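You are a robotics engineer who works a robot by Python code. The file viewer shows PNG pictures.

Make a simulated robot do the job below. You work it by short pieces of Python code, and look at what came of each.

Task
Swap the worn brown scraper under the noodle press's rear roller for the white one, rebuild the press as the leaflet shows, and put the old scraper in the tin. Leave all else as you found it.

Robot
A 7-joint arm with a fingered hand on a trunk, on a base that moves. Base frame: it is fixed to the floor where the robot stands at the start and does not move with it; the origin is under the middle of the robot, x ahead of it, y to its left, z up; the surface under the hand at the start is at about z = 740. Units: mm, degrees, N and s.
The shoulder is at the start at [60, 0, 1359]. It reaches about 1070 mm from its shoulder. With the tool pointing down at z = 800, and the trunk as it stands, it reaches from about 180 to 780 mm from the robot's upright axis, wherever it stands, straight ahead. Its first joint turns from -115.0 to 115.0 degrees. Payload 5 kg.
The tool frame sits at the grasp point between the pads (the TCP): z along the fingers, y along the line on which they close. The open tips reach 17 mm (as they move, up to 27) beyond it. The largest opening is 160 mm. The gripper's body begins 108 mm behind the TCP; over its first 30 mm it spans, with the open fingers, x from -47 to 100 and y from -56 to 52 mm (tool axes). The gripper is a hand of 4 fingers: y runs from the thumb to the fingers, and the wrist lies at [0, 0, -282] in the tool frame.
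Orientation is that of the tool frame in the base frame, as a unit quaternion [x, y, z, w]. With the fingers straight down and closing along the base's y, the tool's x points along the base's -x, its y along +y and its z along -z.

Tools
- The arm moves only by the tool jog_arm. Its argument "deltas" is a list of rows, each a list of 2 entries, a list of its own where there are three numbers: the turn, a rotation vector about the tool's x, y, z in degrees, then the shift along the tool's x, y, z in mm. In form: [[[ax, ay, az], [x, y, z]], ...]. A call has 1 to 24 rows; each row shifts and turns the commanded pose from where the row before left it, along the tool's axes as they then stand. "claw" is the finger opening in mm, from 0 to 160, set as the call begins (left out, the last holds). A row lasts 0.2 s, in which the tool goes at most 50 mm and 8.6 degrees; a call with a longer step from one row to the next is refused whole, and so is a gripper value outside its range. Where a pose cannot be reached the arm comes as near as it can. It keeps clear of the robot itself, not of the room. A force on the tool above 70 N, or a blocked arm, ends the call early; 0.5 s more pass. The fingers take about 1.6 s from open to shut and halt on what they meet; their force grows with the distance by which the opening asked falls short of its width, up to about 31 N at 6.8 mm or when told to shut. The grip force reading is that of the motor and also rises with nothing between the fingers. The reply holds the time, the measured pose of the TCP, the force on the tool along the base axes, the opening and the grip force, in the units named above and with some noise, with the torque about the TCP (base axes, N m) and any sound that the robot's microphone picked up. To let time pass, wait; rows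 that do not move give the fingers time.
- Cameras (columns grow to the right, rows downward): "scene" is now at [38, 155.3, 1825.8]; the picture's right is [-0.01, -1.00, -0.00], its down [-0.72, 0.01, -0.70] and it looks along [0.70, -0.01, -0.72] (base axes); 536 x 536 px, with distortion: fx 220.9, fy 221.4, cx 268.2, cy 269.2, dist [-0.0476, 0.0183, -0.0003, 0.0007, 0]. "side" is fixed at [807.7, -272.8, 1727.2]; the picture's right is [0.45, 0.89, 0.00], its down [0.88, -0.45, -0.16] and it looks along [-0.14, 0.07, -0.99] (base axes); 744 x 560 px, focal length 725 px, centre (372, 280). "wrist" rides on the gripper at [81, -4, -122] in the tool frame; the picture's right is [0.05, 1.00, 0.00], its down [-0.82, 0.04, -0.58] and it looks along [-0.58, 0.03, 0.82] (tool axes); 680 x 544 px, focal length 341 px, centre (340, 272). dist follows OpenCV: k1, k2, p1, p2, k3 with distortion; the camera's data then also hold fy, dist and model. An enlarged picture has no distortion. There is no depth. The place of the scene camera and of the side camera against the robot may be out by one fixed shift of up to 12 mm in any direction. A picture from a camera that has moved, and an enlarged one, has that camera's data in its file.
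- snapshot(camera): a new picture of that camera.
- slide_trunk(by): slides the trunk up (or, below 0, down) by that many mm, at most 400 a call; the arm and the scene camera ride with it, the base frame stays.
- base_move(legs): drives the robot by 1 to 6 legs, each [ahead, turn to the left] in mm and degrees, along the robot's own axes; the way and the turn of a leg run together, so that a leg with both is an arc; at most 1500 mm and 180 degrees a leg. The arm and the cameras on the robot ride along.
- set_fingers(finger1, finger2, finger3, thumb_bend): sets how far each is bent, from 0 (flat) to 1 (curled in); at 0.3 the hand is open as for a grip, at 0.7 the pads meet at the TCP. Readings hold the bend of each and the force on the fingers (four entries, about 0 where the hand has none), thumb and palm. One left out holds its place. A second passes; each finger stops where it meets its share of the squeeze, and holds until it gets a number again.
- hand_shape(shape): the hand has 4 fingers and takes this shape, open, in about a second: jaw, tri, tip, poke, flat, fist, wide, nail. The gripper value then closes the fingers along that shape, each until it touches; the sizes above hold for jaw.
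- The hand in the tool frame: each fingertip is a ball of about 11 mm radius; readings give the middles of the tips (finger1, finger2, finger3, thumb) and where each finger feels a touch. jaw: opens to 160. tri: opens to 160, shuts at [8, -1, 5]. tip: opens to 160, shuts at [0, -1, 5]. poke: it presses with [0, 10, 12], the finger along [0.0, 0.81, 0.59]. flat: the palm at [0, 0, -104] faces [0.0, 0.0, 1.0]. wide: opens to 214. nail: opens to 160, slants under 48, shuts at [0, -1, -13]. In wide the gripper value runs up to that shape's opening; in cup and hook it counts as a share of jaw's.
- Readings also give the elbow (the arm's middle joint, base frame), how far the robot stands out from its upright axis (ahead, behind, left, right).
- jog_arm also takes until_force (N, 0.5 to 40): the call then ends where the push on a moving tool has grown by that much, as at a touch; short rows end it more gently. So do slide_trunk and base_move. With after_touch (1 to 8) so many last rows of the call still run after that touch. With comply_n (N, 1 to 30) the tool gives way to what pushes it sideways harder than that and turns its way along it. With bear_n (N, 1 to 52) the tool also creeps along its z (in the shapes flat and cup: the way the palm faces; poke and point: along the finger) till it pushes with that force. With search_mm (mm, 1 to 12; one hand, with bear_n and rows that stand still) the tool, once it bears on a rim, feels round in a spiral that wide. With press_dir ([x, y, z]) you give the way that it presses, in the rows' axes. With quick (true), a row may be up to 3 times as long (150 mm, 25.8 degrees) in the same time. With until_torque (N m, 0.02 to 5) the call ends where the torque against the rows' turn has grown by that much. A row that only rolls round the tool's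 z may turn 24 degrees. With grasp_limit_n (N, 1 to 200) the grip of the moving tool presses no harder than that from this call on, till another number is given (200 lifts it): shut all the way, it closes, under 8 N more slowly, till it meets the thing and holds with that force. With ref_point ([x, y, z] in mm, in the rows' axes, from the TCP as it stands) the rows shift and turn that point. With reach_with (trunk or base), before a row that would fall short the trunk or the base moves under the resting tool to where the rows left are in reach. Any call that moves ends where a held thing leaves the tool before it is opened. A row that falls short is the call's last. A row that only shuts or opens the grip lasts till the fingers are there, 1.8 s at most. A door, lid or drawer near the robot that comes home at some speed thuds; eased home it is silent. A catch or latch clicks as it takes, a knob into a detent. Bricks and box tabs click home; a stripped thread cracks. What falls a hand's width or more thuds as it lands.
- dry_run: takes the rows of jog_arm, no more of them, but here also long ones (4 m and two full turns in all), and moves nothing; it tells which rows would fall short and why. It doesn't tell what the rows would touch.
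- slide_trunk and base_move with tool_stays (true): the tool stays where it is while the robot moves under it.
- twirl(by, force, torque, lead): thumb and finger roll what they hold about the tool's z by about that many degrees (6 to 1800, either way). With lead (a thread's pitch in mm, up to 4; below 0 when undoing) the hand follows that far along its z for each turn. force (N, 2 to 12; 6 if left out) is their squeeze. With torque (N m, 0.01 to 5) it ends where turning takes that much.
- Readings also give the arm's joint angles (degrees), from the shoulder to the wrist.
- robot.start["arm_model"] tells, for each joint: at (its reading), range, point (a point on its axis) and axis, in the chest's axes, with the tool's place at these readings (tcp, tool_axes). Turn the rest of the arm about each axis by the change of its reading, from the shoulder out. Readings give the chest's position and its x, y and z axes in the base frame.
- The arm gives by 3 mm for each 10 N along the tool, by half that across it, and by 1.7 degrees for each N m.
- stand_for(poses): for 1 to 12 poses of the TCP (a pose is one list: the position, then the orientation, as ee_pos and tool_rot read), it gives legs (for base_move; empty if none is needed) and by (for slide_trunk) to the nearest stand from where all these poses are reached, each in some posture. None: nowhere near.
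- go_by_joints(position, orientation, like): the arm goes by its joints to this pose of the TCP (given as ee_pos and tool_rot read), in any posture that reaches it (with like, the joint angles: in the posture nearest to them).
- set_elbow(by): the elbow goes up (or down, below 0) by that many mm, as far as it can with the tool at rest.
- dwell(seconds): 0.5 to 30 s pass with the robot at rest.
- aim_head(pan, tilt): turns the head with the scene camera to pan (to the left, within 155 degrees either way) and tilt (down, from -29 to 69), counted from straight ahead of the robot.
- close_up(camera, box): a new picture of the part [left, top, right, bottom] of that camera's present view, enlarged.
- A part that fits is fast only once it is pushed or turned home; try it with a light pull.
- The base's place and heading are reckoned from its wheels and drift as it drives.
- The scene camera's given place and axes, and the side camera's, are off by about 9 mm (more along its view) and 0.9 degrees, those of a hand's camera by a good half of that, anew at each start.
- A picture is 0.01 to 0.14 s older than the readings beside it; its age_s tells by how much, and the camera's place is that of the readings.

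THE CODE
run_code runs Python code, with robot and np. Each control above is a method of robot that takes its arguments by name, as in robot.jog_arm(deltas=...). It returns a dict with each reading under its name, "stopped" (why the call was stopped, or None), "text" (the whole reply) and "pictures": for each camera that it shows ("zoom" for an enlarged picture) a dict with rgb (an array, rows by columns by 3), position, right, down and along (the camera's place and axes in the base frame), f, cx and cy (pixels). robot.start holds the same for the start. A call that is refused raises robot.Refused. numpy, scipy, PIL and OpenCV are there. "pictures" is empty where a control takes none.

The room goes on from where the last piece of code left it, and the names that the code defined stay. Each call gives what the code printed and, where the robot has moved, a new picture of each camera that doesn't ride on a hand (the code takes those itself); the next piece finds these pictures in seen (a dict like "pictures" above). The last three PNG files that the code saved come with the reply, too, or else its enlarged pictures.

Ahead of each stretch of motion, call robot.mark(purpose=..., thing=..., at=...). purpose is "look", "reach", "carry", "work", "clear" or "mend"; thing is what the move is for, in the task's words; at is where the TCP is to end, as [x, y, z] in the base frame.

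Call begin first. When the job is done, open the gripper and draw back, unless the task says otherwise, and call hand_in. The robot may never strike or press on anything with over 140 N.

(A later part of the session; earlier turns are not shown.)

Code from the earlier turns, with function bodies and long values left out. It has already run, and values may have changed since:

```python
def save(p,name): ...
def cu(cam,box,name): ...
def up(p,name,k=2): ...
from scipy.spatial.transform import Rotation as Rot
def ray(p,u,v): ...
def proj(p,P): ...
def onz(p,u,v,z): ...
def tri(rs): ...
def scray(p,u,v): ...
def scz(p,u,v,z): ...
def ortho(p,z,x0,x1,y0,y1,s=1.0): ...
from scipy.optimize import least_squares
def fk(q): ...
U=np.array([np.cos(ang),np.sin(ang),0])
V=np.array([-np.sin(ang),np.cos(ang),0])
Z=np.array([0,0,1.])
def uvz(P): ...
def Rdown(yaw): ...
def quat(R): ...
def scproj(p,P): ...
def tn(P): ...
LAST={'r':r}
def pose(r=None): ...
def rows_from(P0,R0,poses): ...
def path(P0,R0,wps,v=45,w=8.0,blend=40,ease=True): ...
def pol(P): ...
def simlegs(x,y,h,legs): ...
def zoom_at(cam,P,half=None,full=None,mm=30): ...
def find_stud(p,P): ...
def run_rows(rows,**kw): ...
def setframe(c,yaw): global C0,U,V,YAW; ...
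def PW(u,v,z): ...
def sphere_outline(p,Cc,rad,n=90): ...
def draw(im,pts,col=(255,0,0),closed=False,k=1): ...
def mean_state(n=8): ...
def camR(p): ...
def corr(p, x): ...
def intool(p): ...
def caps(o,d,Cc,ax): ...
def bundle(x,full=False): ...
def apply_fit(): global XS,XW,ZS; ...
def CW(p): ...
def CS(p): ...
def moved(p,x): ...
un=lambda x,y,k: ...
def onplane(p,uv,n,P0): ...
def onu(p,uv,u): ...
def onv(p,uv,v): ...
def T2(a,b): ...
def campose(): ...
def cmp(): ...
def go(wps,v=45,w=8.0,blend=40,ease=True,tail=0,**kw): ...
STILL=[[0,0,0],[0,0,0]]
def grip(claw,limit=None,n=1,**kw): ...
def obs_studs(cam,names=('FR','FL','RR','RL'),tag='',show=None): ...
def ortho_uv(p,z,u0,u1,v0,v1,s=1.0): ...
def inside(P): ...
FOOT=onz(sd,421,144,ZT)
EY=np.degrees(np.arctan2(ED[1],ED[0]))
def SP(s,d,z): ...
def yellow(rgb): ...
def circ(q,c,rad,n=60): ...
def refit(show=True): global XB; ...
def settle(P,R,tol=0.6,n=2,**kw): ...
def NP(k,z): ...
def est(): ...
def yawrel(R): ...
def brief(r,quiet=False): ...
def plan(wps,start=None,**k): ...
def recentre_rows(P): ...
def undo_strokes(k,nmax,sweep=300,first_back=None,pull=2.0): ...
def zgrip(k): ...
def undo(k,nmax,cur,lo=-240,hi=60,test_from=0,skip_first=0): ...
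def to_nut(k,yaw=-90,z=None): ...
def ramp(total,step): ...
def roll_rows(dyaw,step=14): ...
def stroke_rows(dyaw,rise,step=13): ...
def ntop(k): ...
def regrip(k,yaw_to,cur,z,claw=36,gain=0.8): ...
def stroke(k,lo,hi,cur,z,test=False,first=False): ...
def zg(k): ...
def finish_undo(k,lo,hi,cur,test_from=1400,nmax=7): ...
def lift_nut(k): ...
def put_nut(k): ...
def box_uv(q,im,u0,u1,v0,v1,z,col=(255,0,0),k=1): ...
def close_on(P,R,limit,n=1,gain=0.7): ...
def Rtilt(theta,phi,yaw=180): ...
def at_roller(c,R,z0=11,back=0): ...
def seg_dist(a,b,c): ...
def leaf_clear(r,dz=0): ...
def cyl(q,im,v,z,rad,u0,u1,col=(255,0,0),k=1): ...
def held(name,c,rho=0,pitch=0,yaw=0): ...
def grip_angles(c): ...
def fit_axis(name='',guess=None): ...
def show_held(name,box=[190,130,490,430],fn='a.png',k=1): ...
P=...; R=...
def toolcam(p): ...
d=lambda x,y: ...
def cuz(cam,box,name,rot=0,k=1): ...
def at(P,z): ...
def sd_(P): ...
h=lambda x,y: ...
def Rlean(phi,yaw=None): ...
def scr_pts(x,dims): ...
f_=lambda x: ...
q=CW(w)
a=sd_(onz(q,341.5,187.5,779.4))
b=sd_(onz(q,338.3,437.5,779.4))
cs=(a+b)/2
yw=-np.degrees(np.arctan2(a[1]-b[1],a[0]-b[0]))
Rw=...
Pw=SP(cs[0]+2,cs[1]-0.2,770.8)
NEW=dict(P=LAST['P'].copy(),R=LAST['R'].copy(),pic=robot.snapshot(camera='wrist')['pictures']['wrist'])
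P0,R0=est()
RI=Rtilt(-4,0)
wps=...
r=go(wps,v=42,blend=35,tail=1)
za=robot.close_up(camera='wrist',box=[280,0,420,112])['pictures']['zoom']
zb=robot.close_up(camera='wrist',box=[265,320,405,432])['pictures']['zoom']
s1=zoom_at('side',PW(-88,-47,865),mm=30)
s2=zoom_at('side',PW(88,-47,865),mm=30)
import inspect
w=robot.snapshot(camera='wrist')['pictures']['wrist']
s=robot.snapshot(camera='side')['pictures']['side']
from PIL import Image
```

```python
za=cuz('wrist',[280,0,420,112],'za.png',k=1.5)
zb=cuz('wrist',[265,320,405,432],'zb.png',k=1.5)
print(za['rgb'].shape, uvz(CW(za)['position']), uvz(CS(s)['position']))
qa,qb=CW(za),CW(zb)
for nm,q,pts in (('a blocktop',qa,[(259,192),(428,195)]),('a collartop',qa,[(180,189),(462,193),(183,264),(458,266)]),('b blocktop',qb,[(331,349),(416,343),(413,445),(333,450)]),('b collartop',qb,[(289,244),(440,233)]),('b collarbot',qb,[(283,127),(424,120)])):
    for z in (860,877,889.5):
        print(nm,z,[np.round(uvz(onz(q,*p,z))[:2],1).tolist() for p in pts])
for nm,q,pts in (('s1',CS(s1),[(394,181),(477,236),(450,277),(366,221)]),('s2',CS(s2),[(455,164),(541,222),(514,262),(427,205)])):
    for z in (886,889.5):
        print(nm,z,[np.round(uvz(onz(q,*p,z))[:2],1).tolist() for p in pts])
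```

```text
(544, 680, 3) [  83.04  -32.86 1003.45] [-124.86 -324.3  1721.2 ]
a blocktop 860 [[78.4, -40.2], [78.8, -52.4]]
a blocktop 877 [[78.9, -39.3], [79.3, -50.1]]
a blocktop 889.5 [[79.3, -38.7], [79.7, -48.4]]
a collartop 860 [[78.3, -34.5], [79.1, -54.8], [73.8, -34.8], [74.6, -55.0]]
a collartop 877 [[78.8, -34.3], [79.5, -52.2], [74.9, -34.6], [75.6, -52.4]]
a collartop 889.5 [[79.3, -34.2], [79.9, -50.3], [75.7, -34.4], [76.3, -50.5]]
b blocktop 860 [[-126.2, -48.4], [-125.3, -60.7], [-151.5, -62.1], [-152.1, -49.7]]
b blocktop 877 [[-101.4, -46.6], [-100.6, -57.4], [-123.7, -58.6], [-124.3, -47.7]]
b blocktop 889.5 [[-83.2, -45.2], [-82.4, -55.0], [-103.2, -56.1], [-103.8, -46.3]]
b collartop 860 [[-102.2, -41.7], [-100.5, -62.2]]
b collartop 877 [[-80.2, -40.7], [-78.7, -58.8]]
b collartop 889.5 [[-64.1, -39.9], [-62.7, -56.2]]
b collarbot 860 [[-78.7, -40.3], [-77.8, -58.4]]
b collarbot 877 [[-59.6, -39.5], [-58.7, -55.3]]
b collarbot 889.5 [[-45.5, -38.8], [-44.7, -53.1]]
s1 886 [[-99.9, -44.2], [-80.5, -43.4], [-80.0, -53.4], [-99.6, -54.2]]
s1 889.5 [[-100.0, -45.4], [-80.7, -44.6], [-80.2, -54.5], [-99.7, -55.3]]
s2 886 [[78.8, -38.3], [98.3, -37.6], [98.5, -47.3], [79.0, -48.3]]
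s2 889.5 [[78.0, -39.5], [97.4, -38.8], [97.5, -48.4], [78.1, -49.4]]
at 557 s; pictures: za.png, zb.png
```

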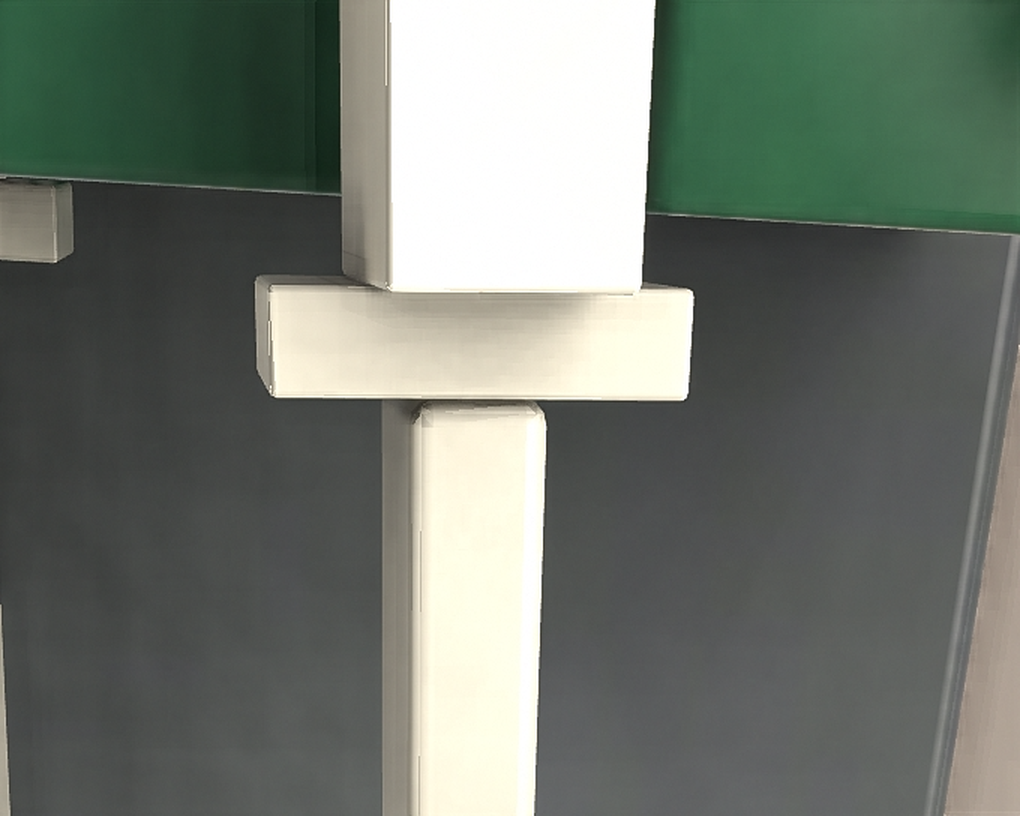

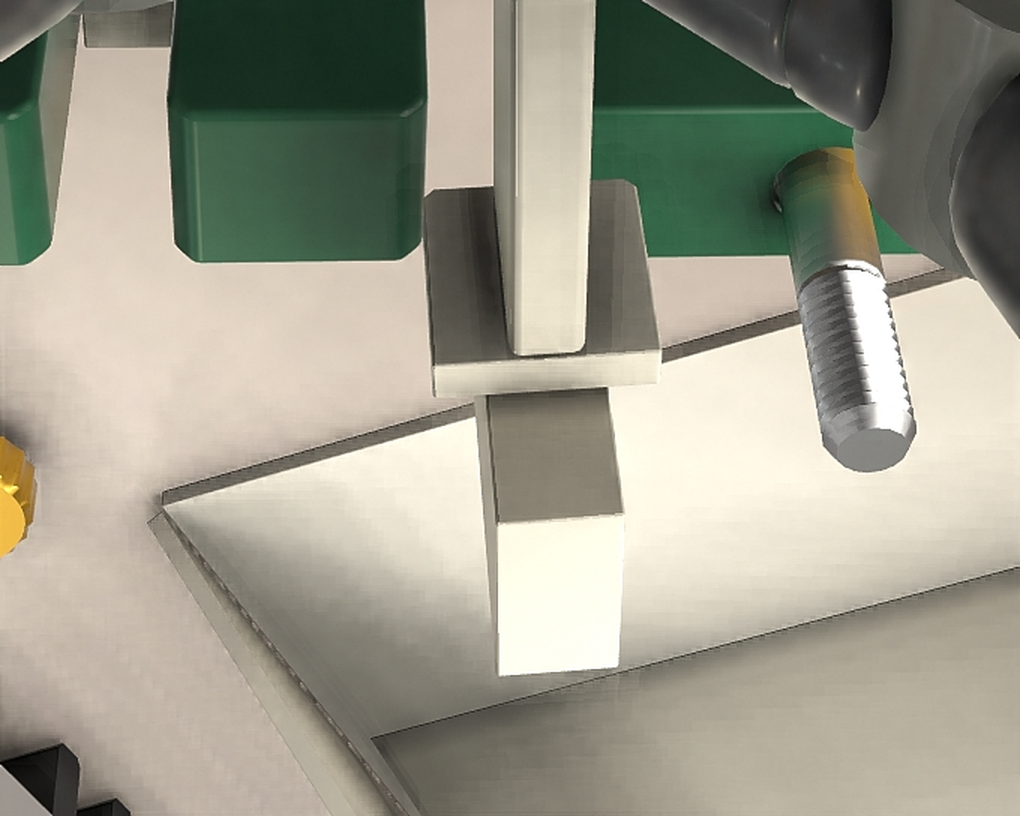

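```python
HB=29.6;HC=17.4;WB=4.85;WC=9.1
OBS=[(qa,(259,192),(80,WB,HB)),(qa,(428,195),(80,-WB,HB)),
(qa,(180,189),(79.5,WC,HC)),(qa,(462,193),(79.5,-WC,HC)),(qa,(183,264),(75.8,WC,HC)),(qa,(458,266),(75.8,-WC,HC)),
(qa,(171,185),(79.5,WC,0)),(qa,(171,247),(75.8,WC,0)),
(qb,(331,349),(-80,WB,HB)),(qb,(416,343),(-80,-WB,HB)),(qb,(413,445),(-99.7,-WB,HB)),(qb,(333,450),(-99.7,WB,HB)),
(qb,(289,244),(-75.8,WC,HC)),(qb,(440,233),(-75.8,-WC,HC)),(qb,(283,127),(-75.8,WC,0)),(qb,(424,120),(-75.8,-WC,0))]
c1,c2=CS(s1),CS(s2)
OBSS=[(c1,(394,181),(-99.7,WB,HB)),(c1,(477,236),(-80,WB,HB)),(c1,(450,277),(-80,-WB,HB)),(c1,(366,221),(-99.7,-WB,HB)),
(c2,(455,164),(80,WB,HB)),(c2,(541,222),(99.7,WB,HB)),(c2,(514,262),(99.7,-WB,HB)),(c2,(427,205),(80,-WB,HB))]
def scr(x,p): return PW(*(x[:3]+Rot.from_rotvec(np.radians(x[3:6])).as_matrix()@np.array(p,float)))
def res(x,O):
    out=[]
    for q,uv,p in O:
        P=scr(x,p);dist=(P-q['position'])@q['along']
        out+=list((proj(q,P)-uv)*dist/q['f'])
    return np.array(out)
for O in (OBS,OBS+OBSS):
    f=least_squares(res,[0,-47,860,0,0,0],args=(O,));print(np.round(f.x,2));print(np.round(f.fun,1))
print(np.cross(U,V))
P,R=est();print(uvz(P),yawrel(R),np.array([U,V,Z])@R)
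print(robot.dwell(seconds=0.5)['text'][:1500] if False else '')
```

```text
[ -0.63 -46.1  860.98   1.2    0.66   2.28]
[ 0.  -0.1  0.  -0.2 -0.1  0.2  0.2  0.2 -0.2 -0.1  0.2 -0.1 -0.1  0.1
  0.1  0.   0.1  0.1  0.1  0.2 -0.1 -0.1 -0.2  0.  -0.1 -0.4  0.3 -0.2
 -0.2  0.2  0.1  0. ]
[ -1.31 -46.21 859.21   1.17   1.63   2.28]
[-0.1 -0.  -0.3 -0.1 -0.1  0.6 -0.3  0.6 -0.2  0.2 -0.3  0.2  0.   0.8
  0.1  0.7  0.2 -0.1  0.2 -0.1 -0.  -0.1 -0.1  0.  -0.  -0.5  0.3 -0.4
 -0.1  0.3  0.2  0.1 -0.  -0.2  0.2  0.2  0.1 -0.   0.1 -0.3  0.4  0.5
  0.4  0.6  0.5  0.8  0.6  0.5]
[ 0. -0.  1.]
Traceback (most recent call last):
  File "code101", line 20, in <module>
    P,R=est();print(uvz(P),yawrel(R),np.array([U,V,Z])@R)
        ~~~^^
  File "code40", line 3, in est
    P,R=campose();P2,R2=pose()
        ~~~~~~~^^
  File "code27", line 4, in campose
    return w['position']-R@WC,R
                         ~^~~
ValueError: matmul: Input operand 1 does not have enough dimensions (has 0, gufunc core with signature (n?,k),(k,m?)->(n?,m?) requires 1)
at 557 s; pictures: none, as the robot has not moved
```

```python
import types
for n,fn in list(globals().items()):
    if isinstance(fn,types.FunctionType):
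        used=set(fn.__code__.co_names)
        for cc in fn.__code__.co_consts:
            if isinstance(cc,types.CodeType): used|=set(cc.co_names)
        hit=used&{'HB','HC','WB','WC','OBS','OBSS','c1','c2','res','scr','f','w','s','qa','qb','O'}
        if hit: print(n,hit)
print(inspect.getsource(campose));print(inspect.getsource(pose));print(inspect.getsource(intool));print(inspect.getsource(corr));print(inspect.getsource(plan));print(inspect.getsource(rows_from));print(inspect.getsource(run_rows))
import linecache
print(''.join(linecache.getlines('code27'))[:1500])
```

```text
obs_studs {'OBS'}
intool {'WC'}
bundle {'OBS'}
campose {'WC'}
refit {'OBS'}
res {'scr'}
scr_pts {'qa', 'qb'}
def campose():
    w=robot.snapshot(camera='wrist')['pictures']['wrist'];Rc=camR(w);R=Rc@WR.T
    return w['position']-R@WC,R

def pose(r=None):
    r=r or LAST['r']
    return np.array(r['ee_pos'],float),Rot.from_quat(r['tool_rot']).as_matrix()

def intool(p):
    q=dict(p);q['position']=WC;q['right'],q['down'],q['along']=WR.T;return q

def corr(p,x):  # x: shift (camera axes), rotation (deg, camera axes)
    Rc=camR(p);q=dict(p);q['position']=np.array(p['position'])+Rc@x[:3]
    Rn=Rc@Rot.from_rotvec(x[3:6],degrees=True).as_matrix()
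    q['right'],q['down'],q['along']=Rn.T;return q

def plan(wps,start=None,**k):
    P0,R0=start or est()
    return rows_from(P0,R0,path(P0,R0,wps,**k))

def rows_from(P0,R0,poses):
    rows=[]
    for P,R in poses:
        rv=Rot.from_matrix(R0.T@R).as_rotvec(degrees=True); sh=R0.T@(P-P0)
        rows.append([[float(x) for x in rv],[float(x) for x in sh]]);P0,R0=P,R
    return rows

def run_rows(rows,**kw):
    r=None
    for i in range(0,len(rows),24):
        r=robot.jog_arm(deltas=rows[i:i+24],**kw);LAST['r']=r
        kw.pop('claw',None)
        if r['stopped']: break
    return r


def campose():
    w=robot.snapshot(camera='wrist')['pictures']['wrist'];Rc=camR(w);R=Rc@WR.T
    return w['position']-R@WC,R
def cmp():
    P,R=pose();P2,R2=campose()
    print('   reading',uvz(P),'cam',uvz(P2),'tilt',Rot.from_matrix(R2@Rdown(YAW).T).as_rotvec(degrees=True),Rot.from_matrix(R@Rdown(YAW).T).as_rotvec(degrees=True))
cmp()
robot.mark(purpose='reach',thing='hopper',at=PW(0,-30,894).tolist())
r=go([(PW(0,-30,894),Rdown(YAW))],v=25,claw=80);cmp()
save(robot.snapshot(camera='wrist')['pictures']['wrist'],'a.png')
at 557 s; pictures: none, as the robot has not moved
```

```python
WC=np.array([81.0,-4.2,-122.0]);SOBS=OBS;OBS=[]
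P,R=est();print(np.round(uvz(P),2),yawrel(R));print(np.round(np.array([U,V,Z])@R,3))
xs=least_squares(res,[0,-47,860,0,0,0],args=(SOBS,)).x
# plate features in the same pictures
for nm,q,pts in (('a inner edge',qa,[(20,119),(220,127),(440,143),(670,156)]),('a slot front edge',qa,[(204,60),(211,120)]),('b plate',qb,[(128,82),(268,80),(130,174),(268,173),(420,78),(560,78),(450,170)])):
    print(nm,[np.round(uvz(onz(q,*p,851.3))[:2],1).tolist() for p in pts])
for q,p,nm in ((qa,za,'za.png'),(qb,zb,'zb.png')):
    im=np.array(Image.fromarray(p['rgb']).resize((1360,1088),Image.LANCZOS))
    for sg in(1,-1):
        box_uv(q,im,80*sg,100*sg,-52.25,-41.75,851.3,(255,0,0),2)
        box_uv(q,im,80*sg,100*sg,-41.75,-18.25,851.3,(255,255,0),2)
        box_uv(q,im,80*sg,100*sg,-95,-52.25,851.3,(255,255,0),2)
        draw(im,[proj(q,scr(xs,(a*sg,b,0))) for a,b in((80,4.85),(99.7,4.85),(99.7,-4.85),(80,-4.85))],(0,0,255),True,2)
    Image.fromarray(im).save(nm)
```

```text
[  2.65 -47.94 880.82] -179.99789603105944
[[ 1.    0.   -0.01]
 [ 0.   -1.   -0.07]
 [-0.01  0.07 -1.  ]]
a inner edge [[81.7, -22.8], [82.0, -37.6], [81.8, -54.2], [81.9, -71.9]]
a slot front edge [[85.9, -36.3], [82.3, -36.9]]
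b plate [[-79.4, -20.3], [-79.4, -38.6], [-97.6, -20.0], [-97.9, -38.9], [-79.4, -58.8], [-79.7, -77.7], [-97.9, -64.3]]
at 557 s; pictures: za.png, zb.png
```

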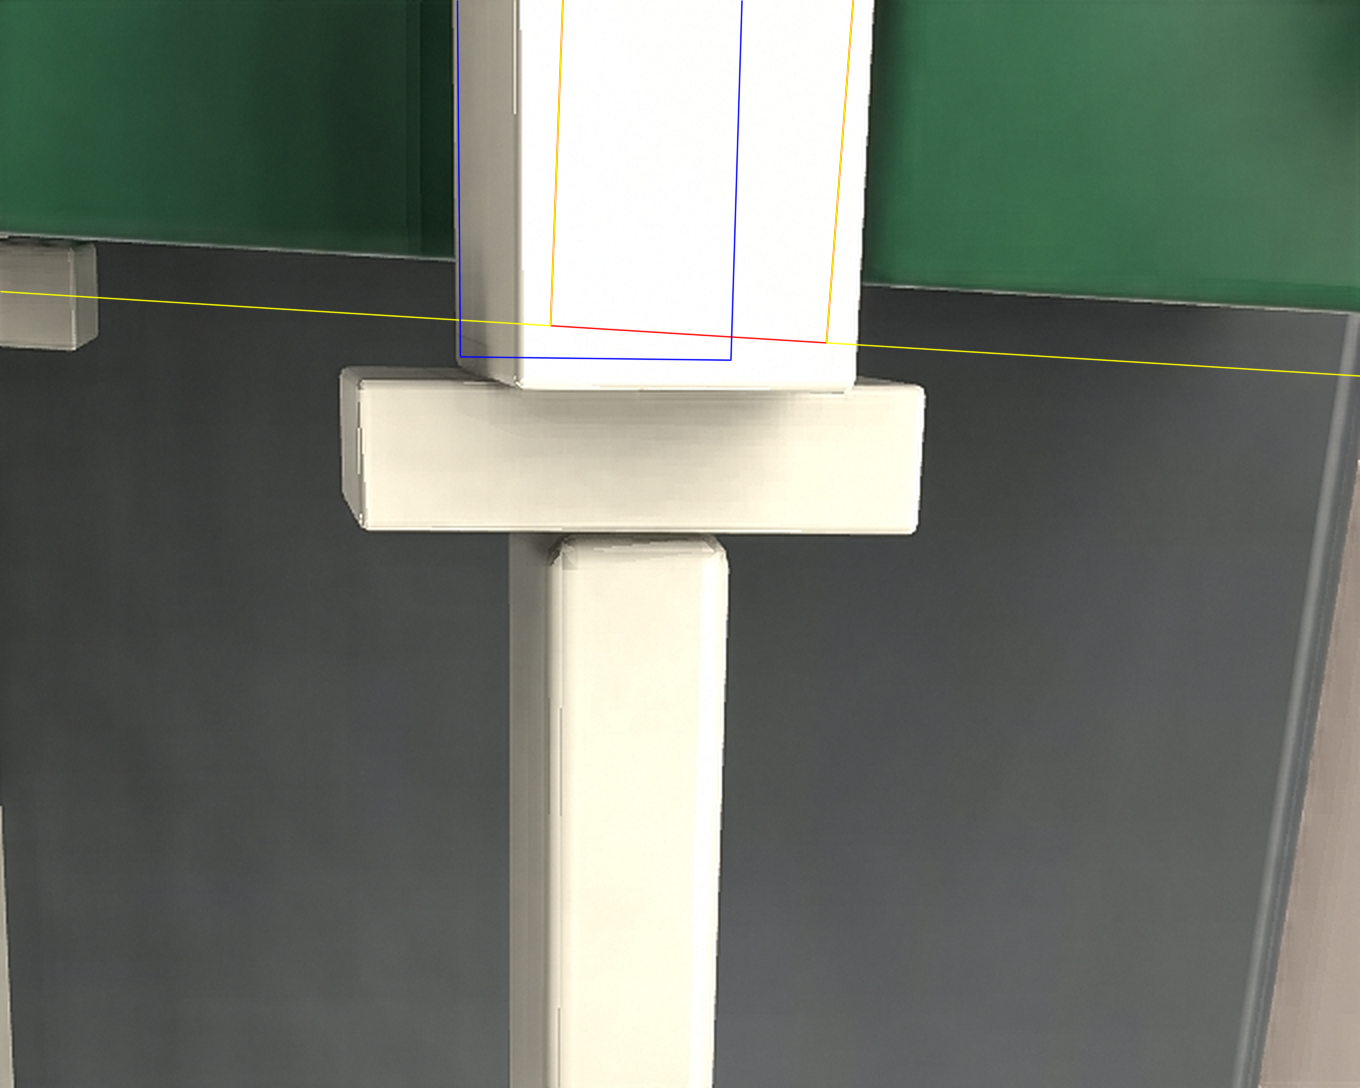

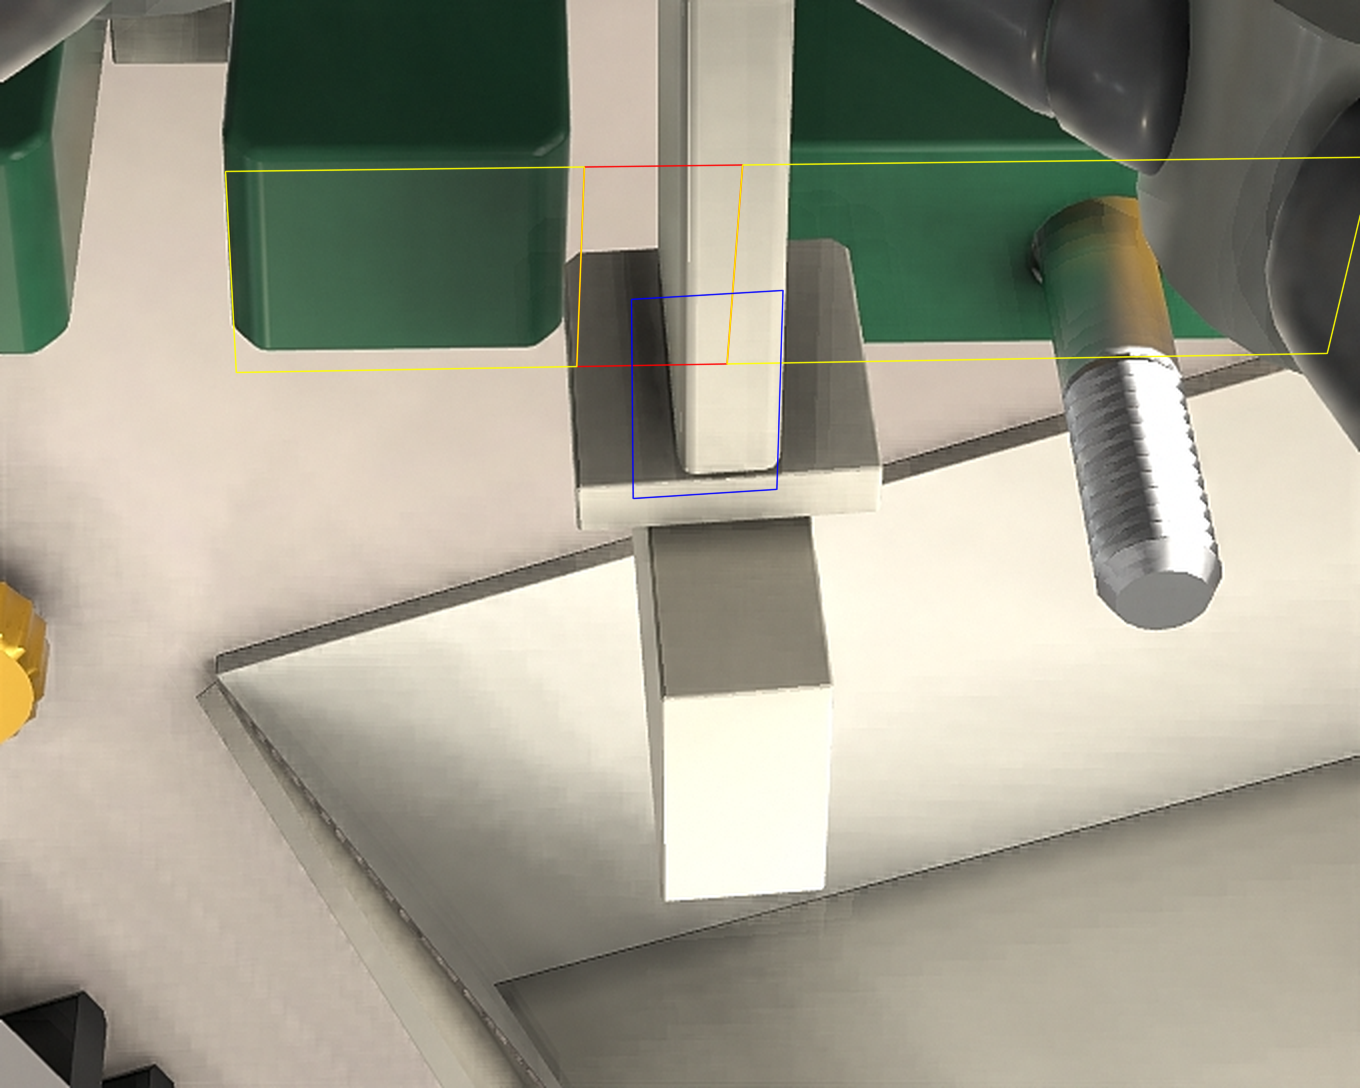

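```python
zc=cuz('wrist',[205,0,345,112],'zc.png',k=2)
qc=CW(zc)
im=np.array(Image.fromarray(zc['rgb']).resize((1360,1088),Image.LANCZOS))
for v0 in(-13,-47):
    box_uv(qc,im,81.9,101.9,v0-5.75,v0+5.75,851.3,(255,0,0),2)
Image.fromarray(im).save('zc.png')
```

```text
at 557 s; pictures: zc.png
```

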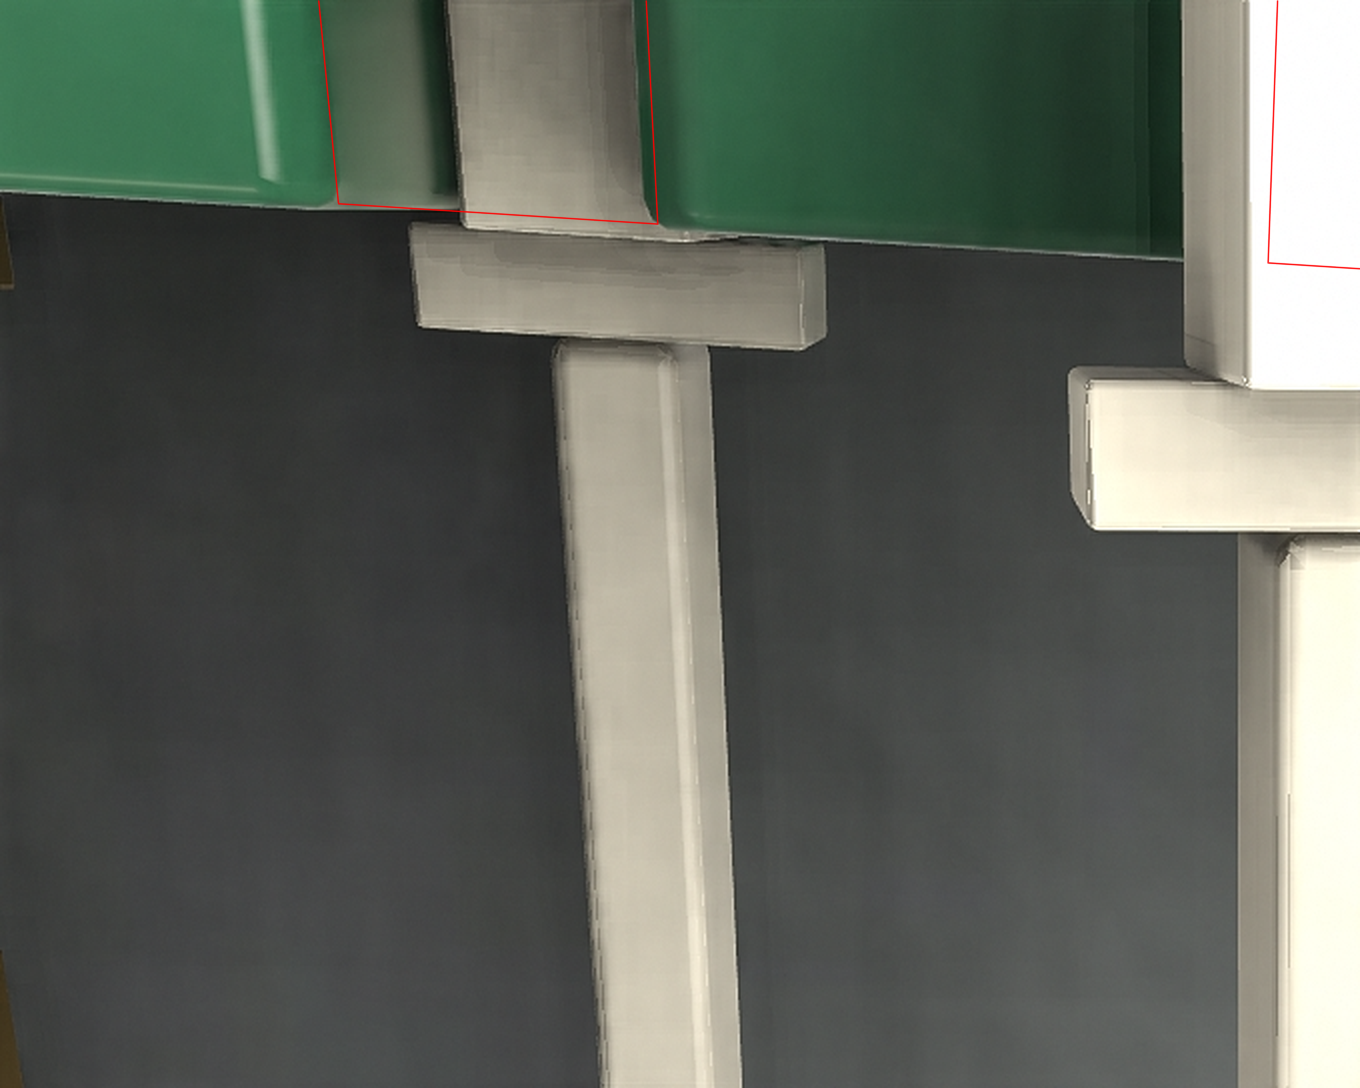

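```python
P0,R0=est()
MU=np.array([U,V,Z]).T
Rs=MU@Rot.from_rotvec(np.radians([1.2,0.9,2.35])).as_matrix()@MU.T
c0=PW(*xs[:3])
SCR={'c':R0.T@(c0-P0),'R':R0.T@Rs@MU}   # scraper in tool frame
def scr_pose(u,v,z,rv=(0,0,0)):
    Rw=MU@Rot.from_rotvec(np.radians(rv)).as_matrix()
    R=Rw@SCR['R'].T
    return PW(u,v,z)-R@SCR['c'],R
Pt,Rt=scr_pose(1.85,-46.6,854.5)
print(uvz(Pt),yawrel(Rt))
robot.mark(purpose='carry',thing='white scraper',at=scr_pose(1.85,-46.6,795.3)[0].tolist())
r=go([(Pt,Rt)],v=4,w=1.2,tail=1)
za=cuz('wrist',[280,0,420,112],'za.png',k=2);zb=cuz('wrist',[265,320,405,432],'zb.png',k=2)
```

```text
[  4.75 -48.15 874.42] 177.65351224782887
t 558.4 uvz [  3.  -46.2 874.7] yaw 177.7 zdir [ 0.3 -5.5] F [-0.   0.4 -0.1] M [-0.02  0.01  0.01] gap 1.6 grip 13.8 ff [3.6, 4.9, 3.3, 0.1, 11.8] q7 51.8
at 558 s; pictures: scene, side, za.png, zb.png
```

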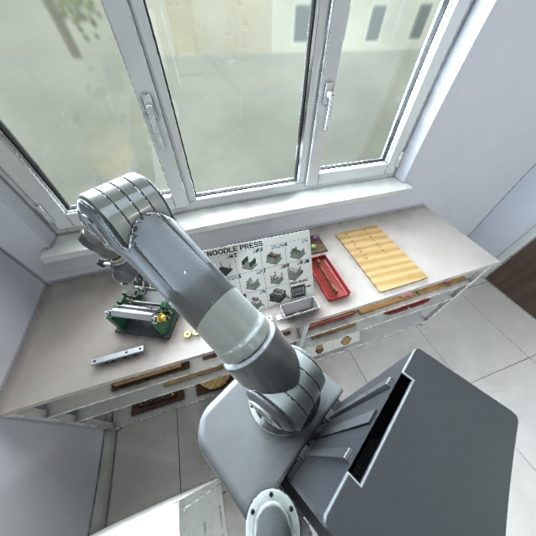

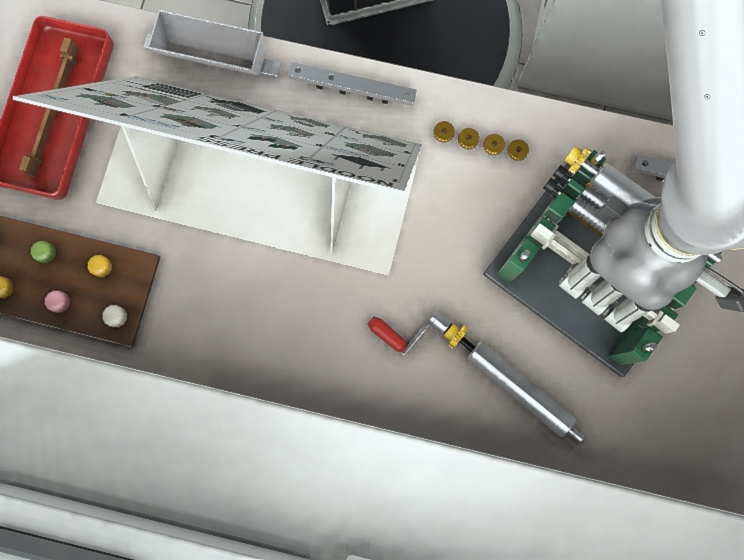

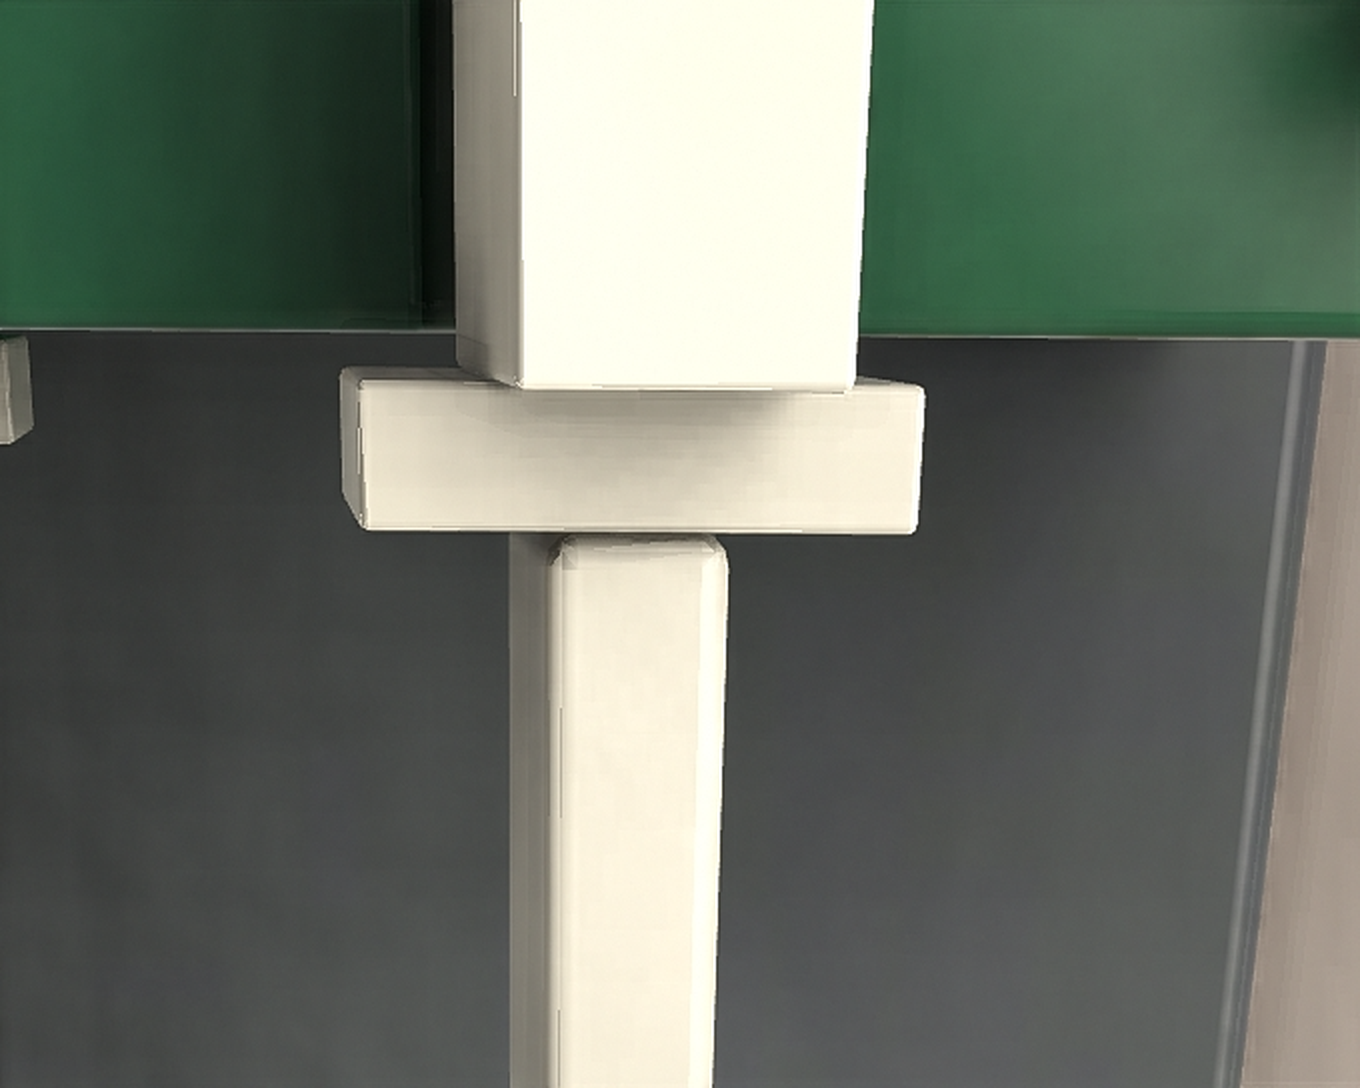

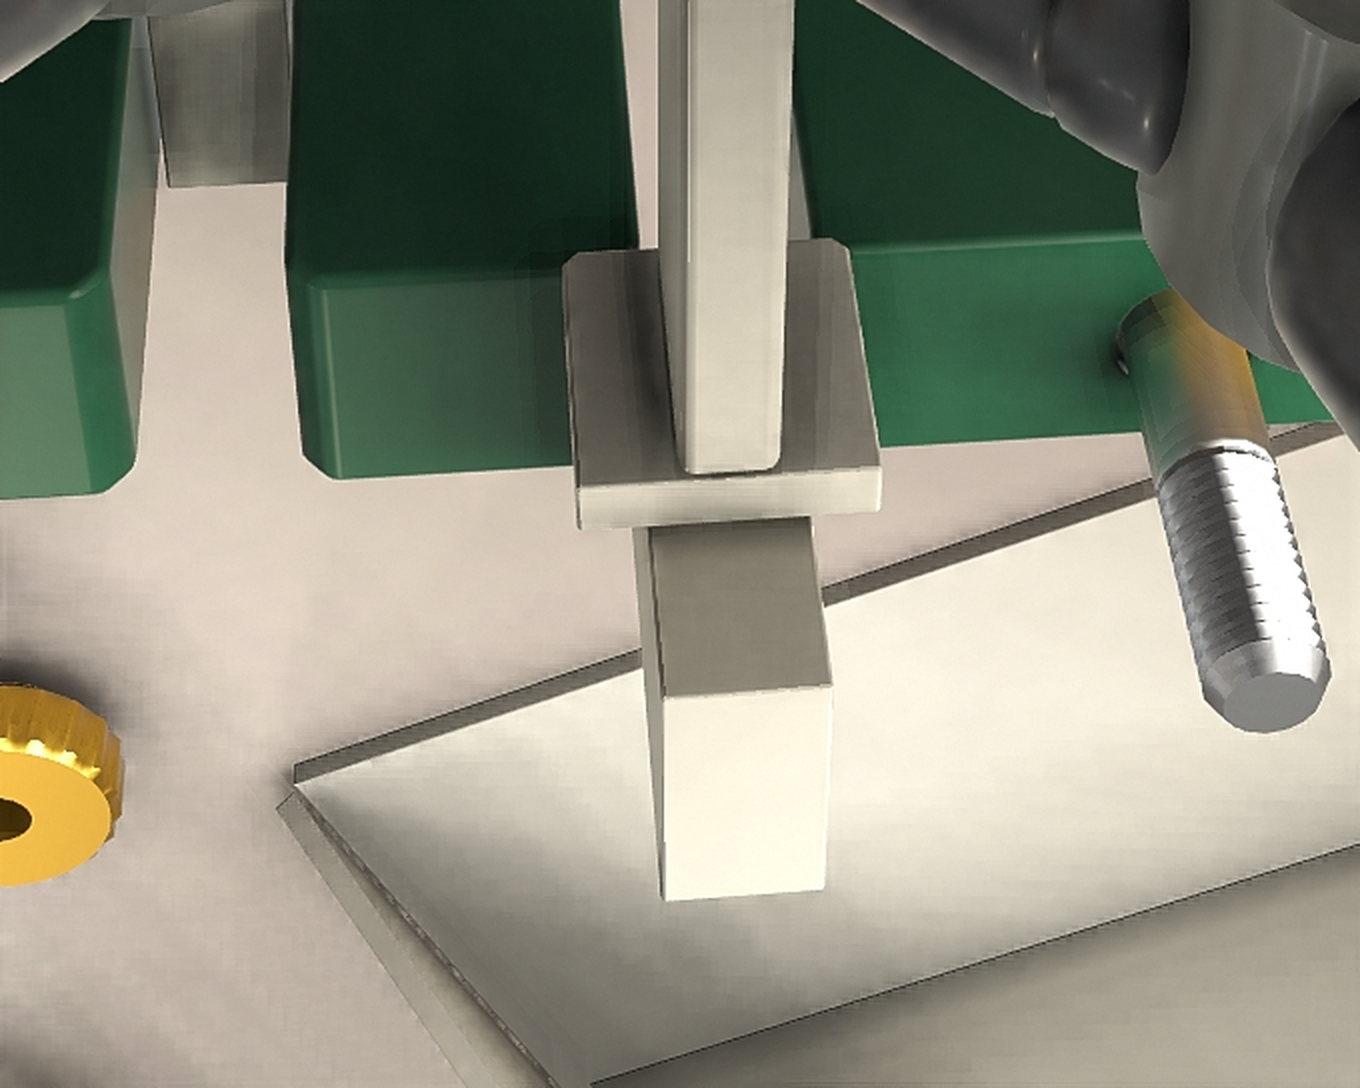

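```python
def nudge(du,dv,dz,n=1,tail=1,**kw):
    P,R=est();sh=R.T@(du*U+dv*V+dz*Z)/n
    return brief(robot.jog_arm(deltas=[[[0,0,0],[float(x) for x in sh]]]*n+[STILL]*tail,**kw))
r=nudge(1.2,-1.6,-2.0,n=2)
za=cuz('wrist',[240,0,420,144],'za.png',k=2);zb=cuz('wrist',[265,320,405,432],'zb.png',k=2)
P,R=est();print(uvz(P+R@SCR['c']))
```

```text
t 559.1 uvz [  4.5 -48.2 872. ] yaw 177.7 zdir [ 0.3 -5.6] F [ 0.2 -0.1 -0.1] M [-0.    0.02  0.  ] gap 1.6 grip 14.6 ff [3.6, 4.9, 3.3, 0.0, 11.9] q7 51.7 
[  1.59 -46.68 852.04]
at 559 s; pictures: scene, side, za.png, zb.png
```

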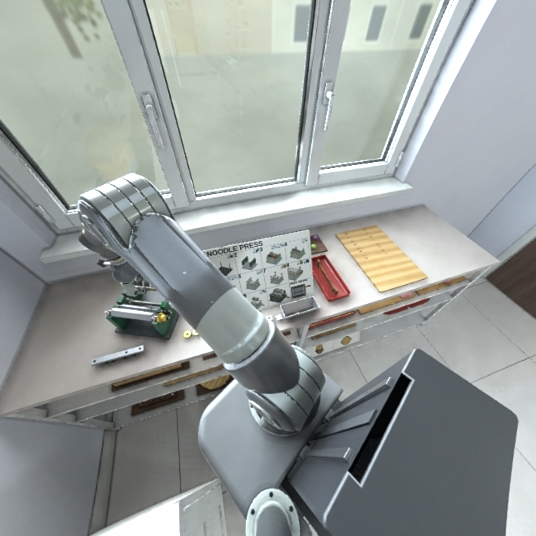

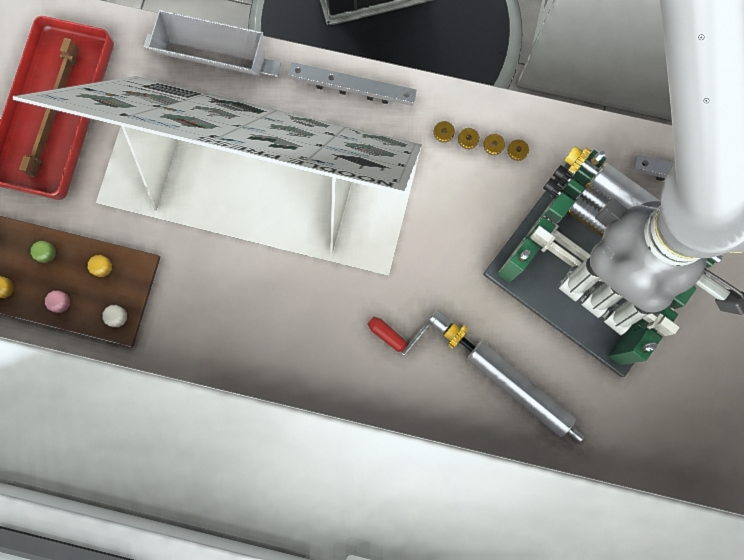

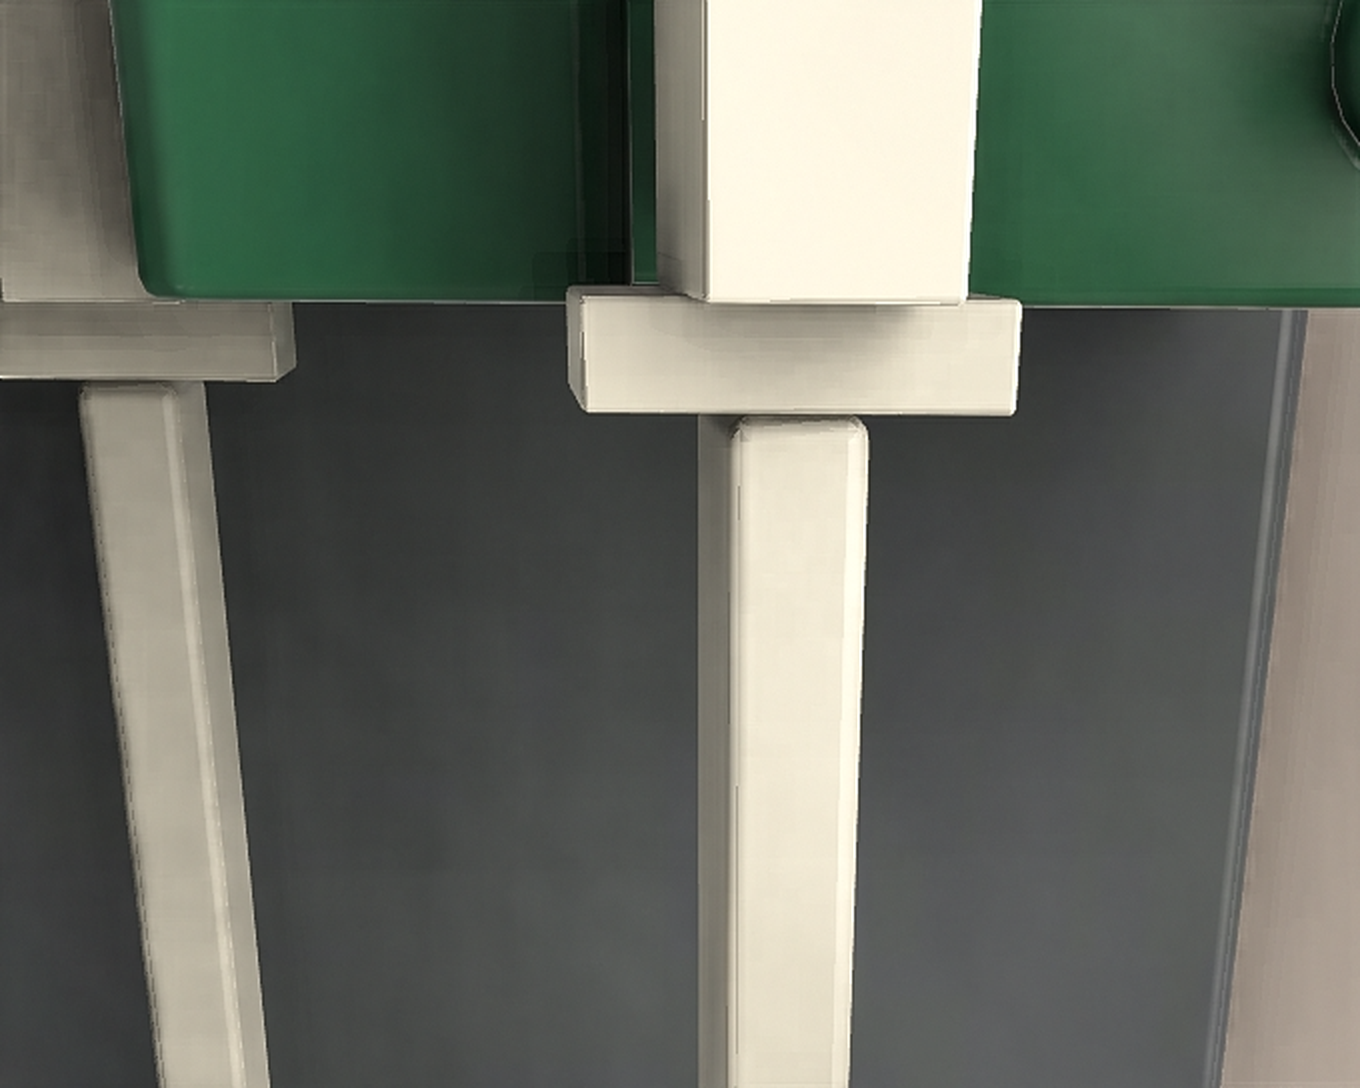

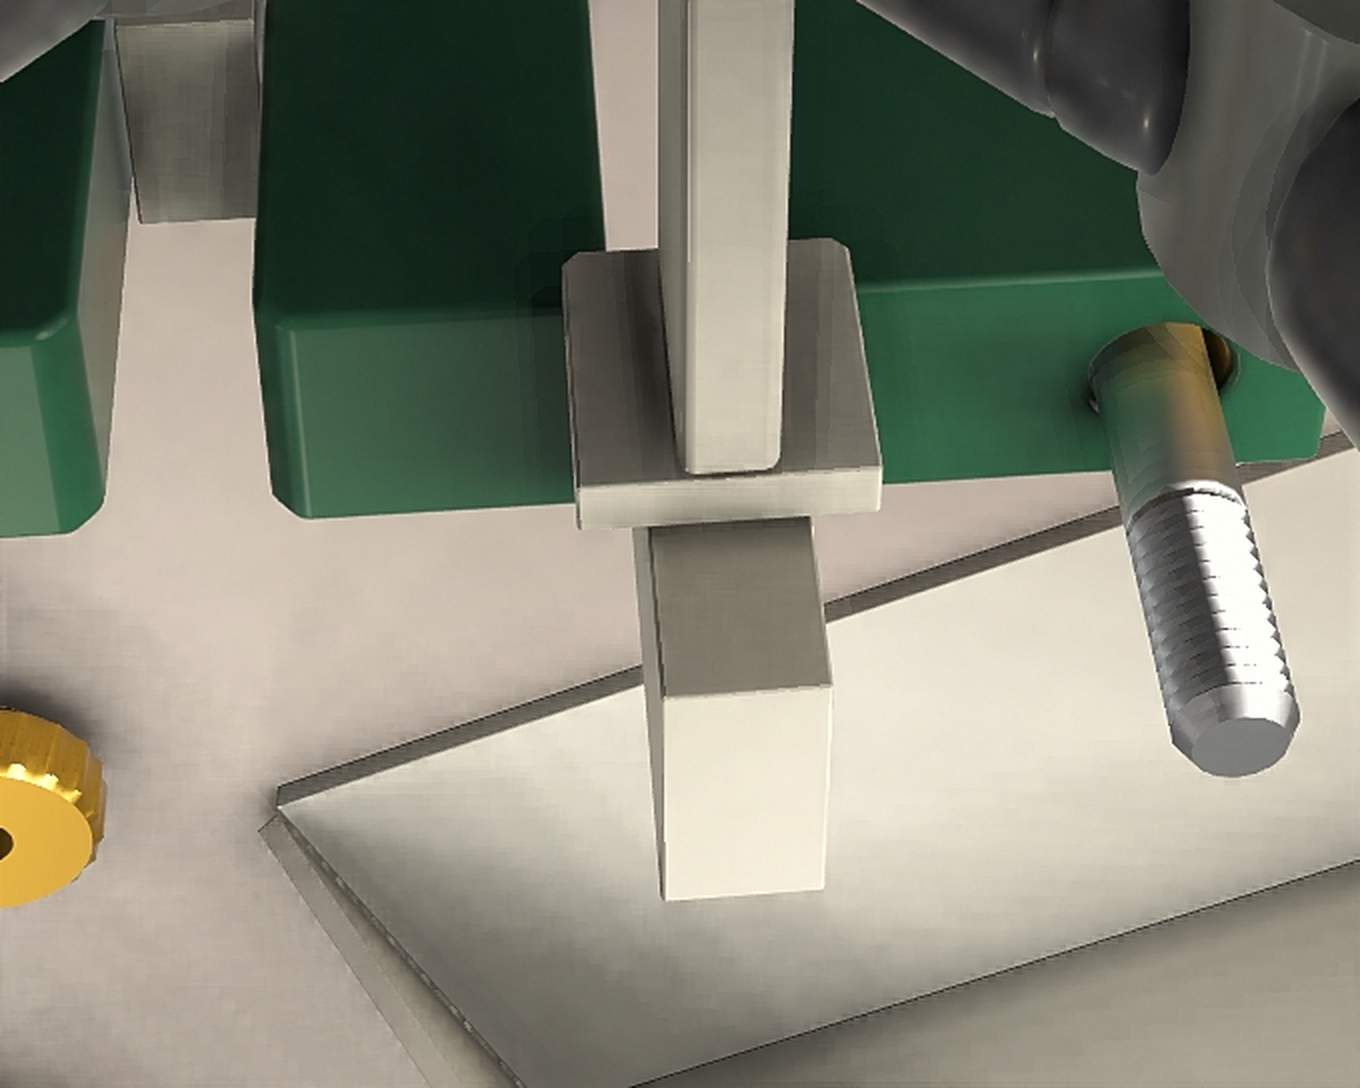

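```python
P,R=est()
def trow(du,dv,dz,R=None):
    R=LAST['R'] if R is None else R
    return [[0,0,0],[float(x) for x in R.T@(du*U+dv*V+dz*Z)]]
rows=[trow(-0.7,0.3,0,R),trow(-0.3,0.1,-0.5,R)]+[trow(0,0,-2,R)]*4
r=brief(robot.jog_arm(deltas=rows,until_force=3))
za=cuz('wrist',[240,0,420,144],'za.png',k=2);zb=cuz('wrist',[265,320,405,432],'zb.png',k=2)
P,R=est();print(uvz(P+R@SCR['c']))
```

```text
t 560.7 uvz [  2.5 -48.6 863.8] yaw 177.7 zdir [ 0.3 -5.6] F [-0.3 -0.4 -0.4] M [ 0.02  0.02 -0.02] gap 1.7 grip 13.7 ff [3.8, 5.3, 3.2, 0.1, 12.5] q7 53.0 
[ -0.39 -47.09 843.85]
at 561 s; pictures: scene, side, za.png, zb.png
```

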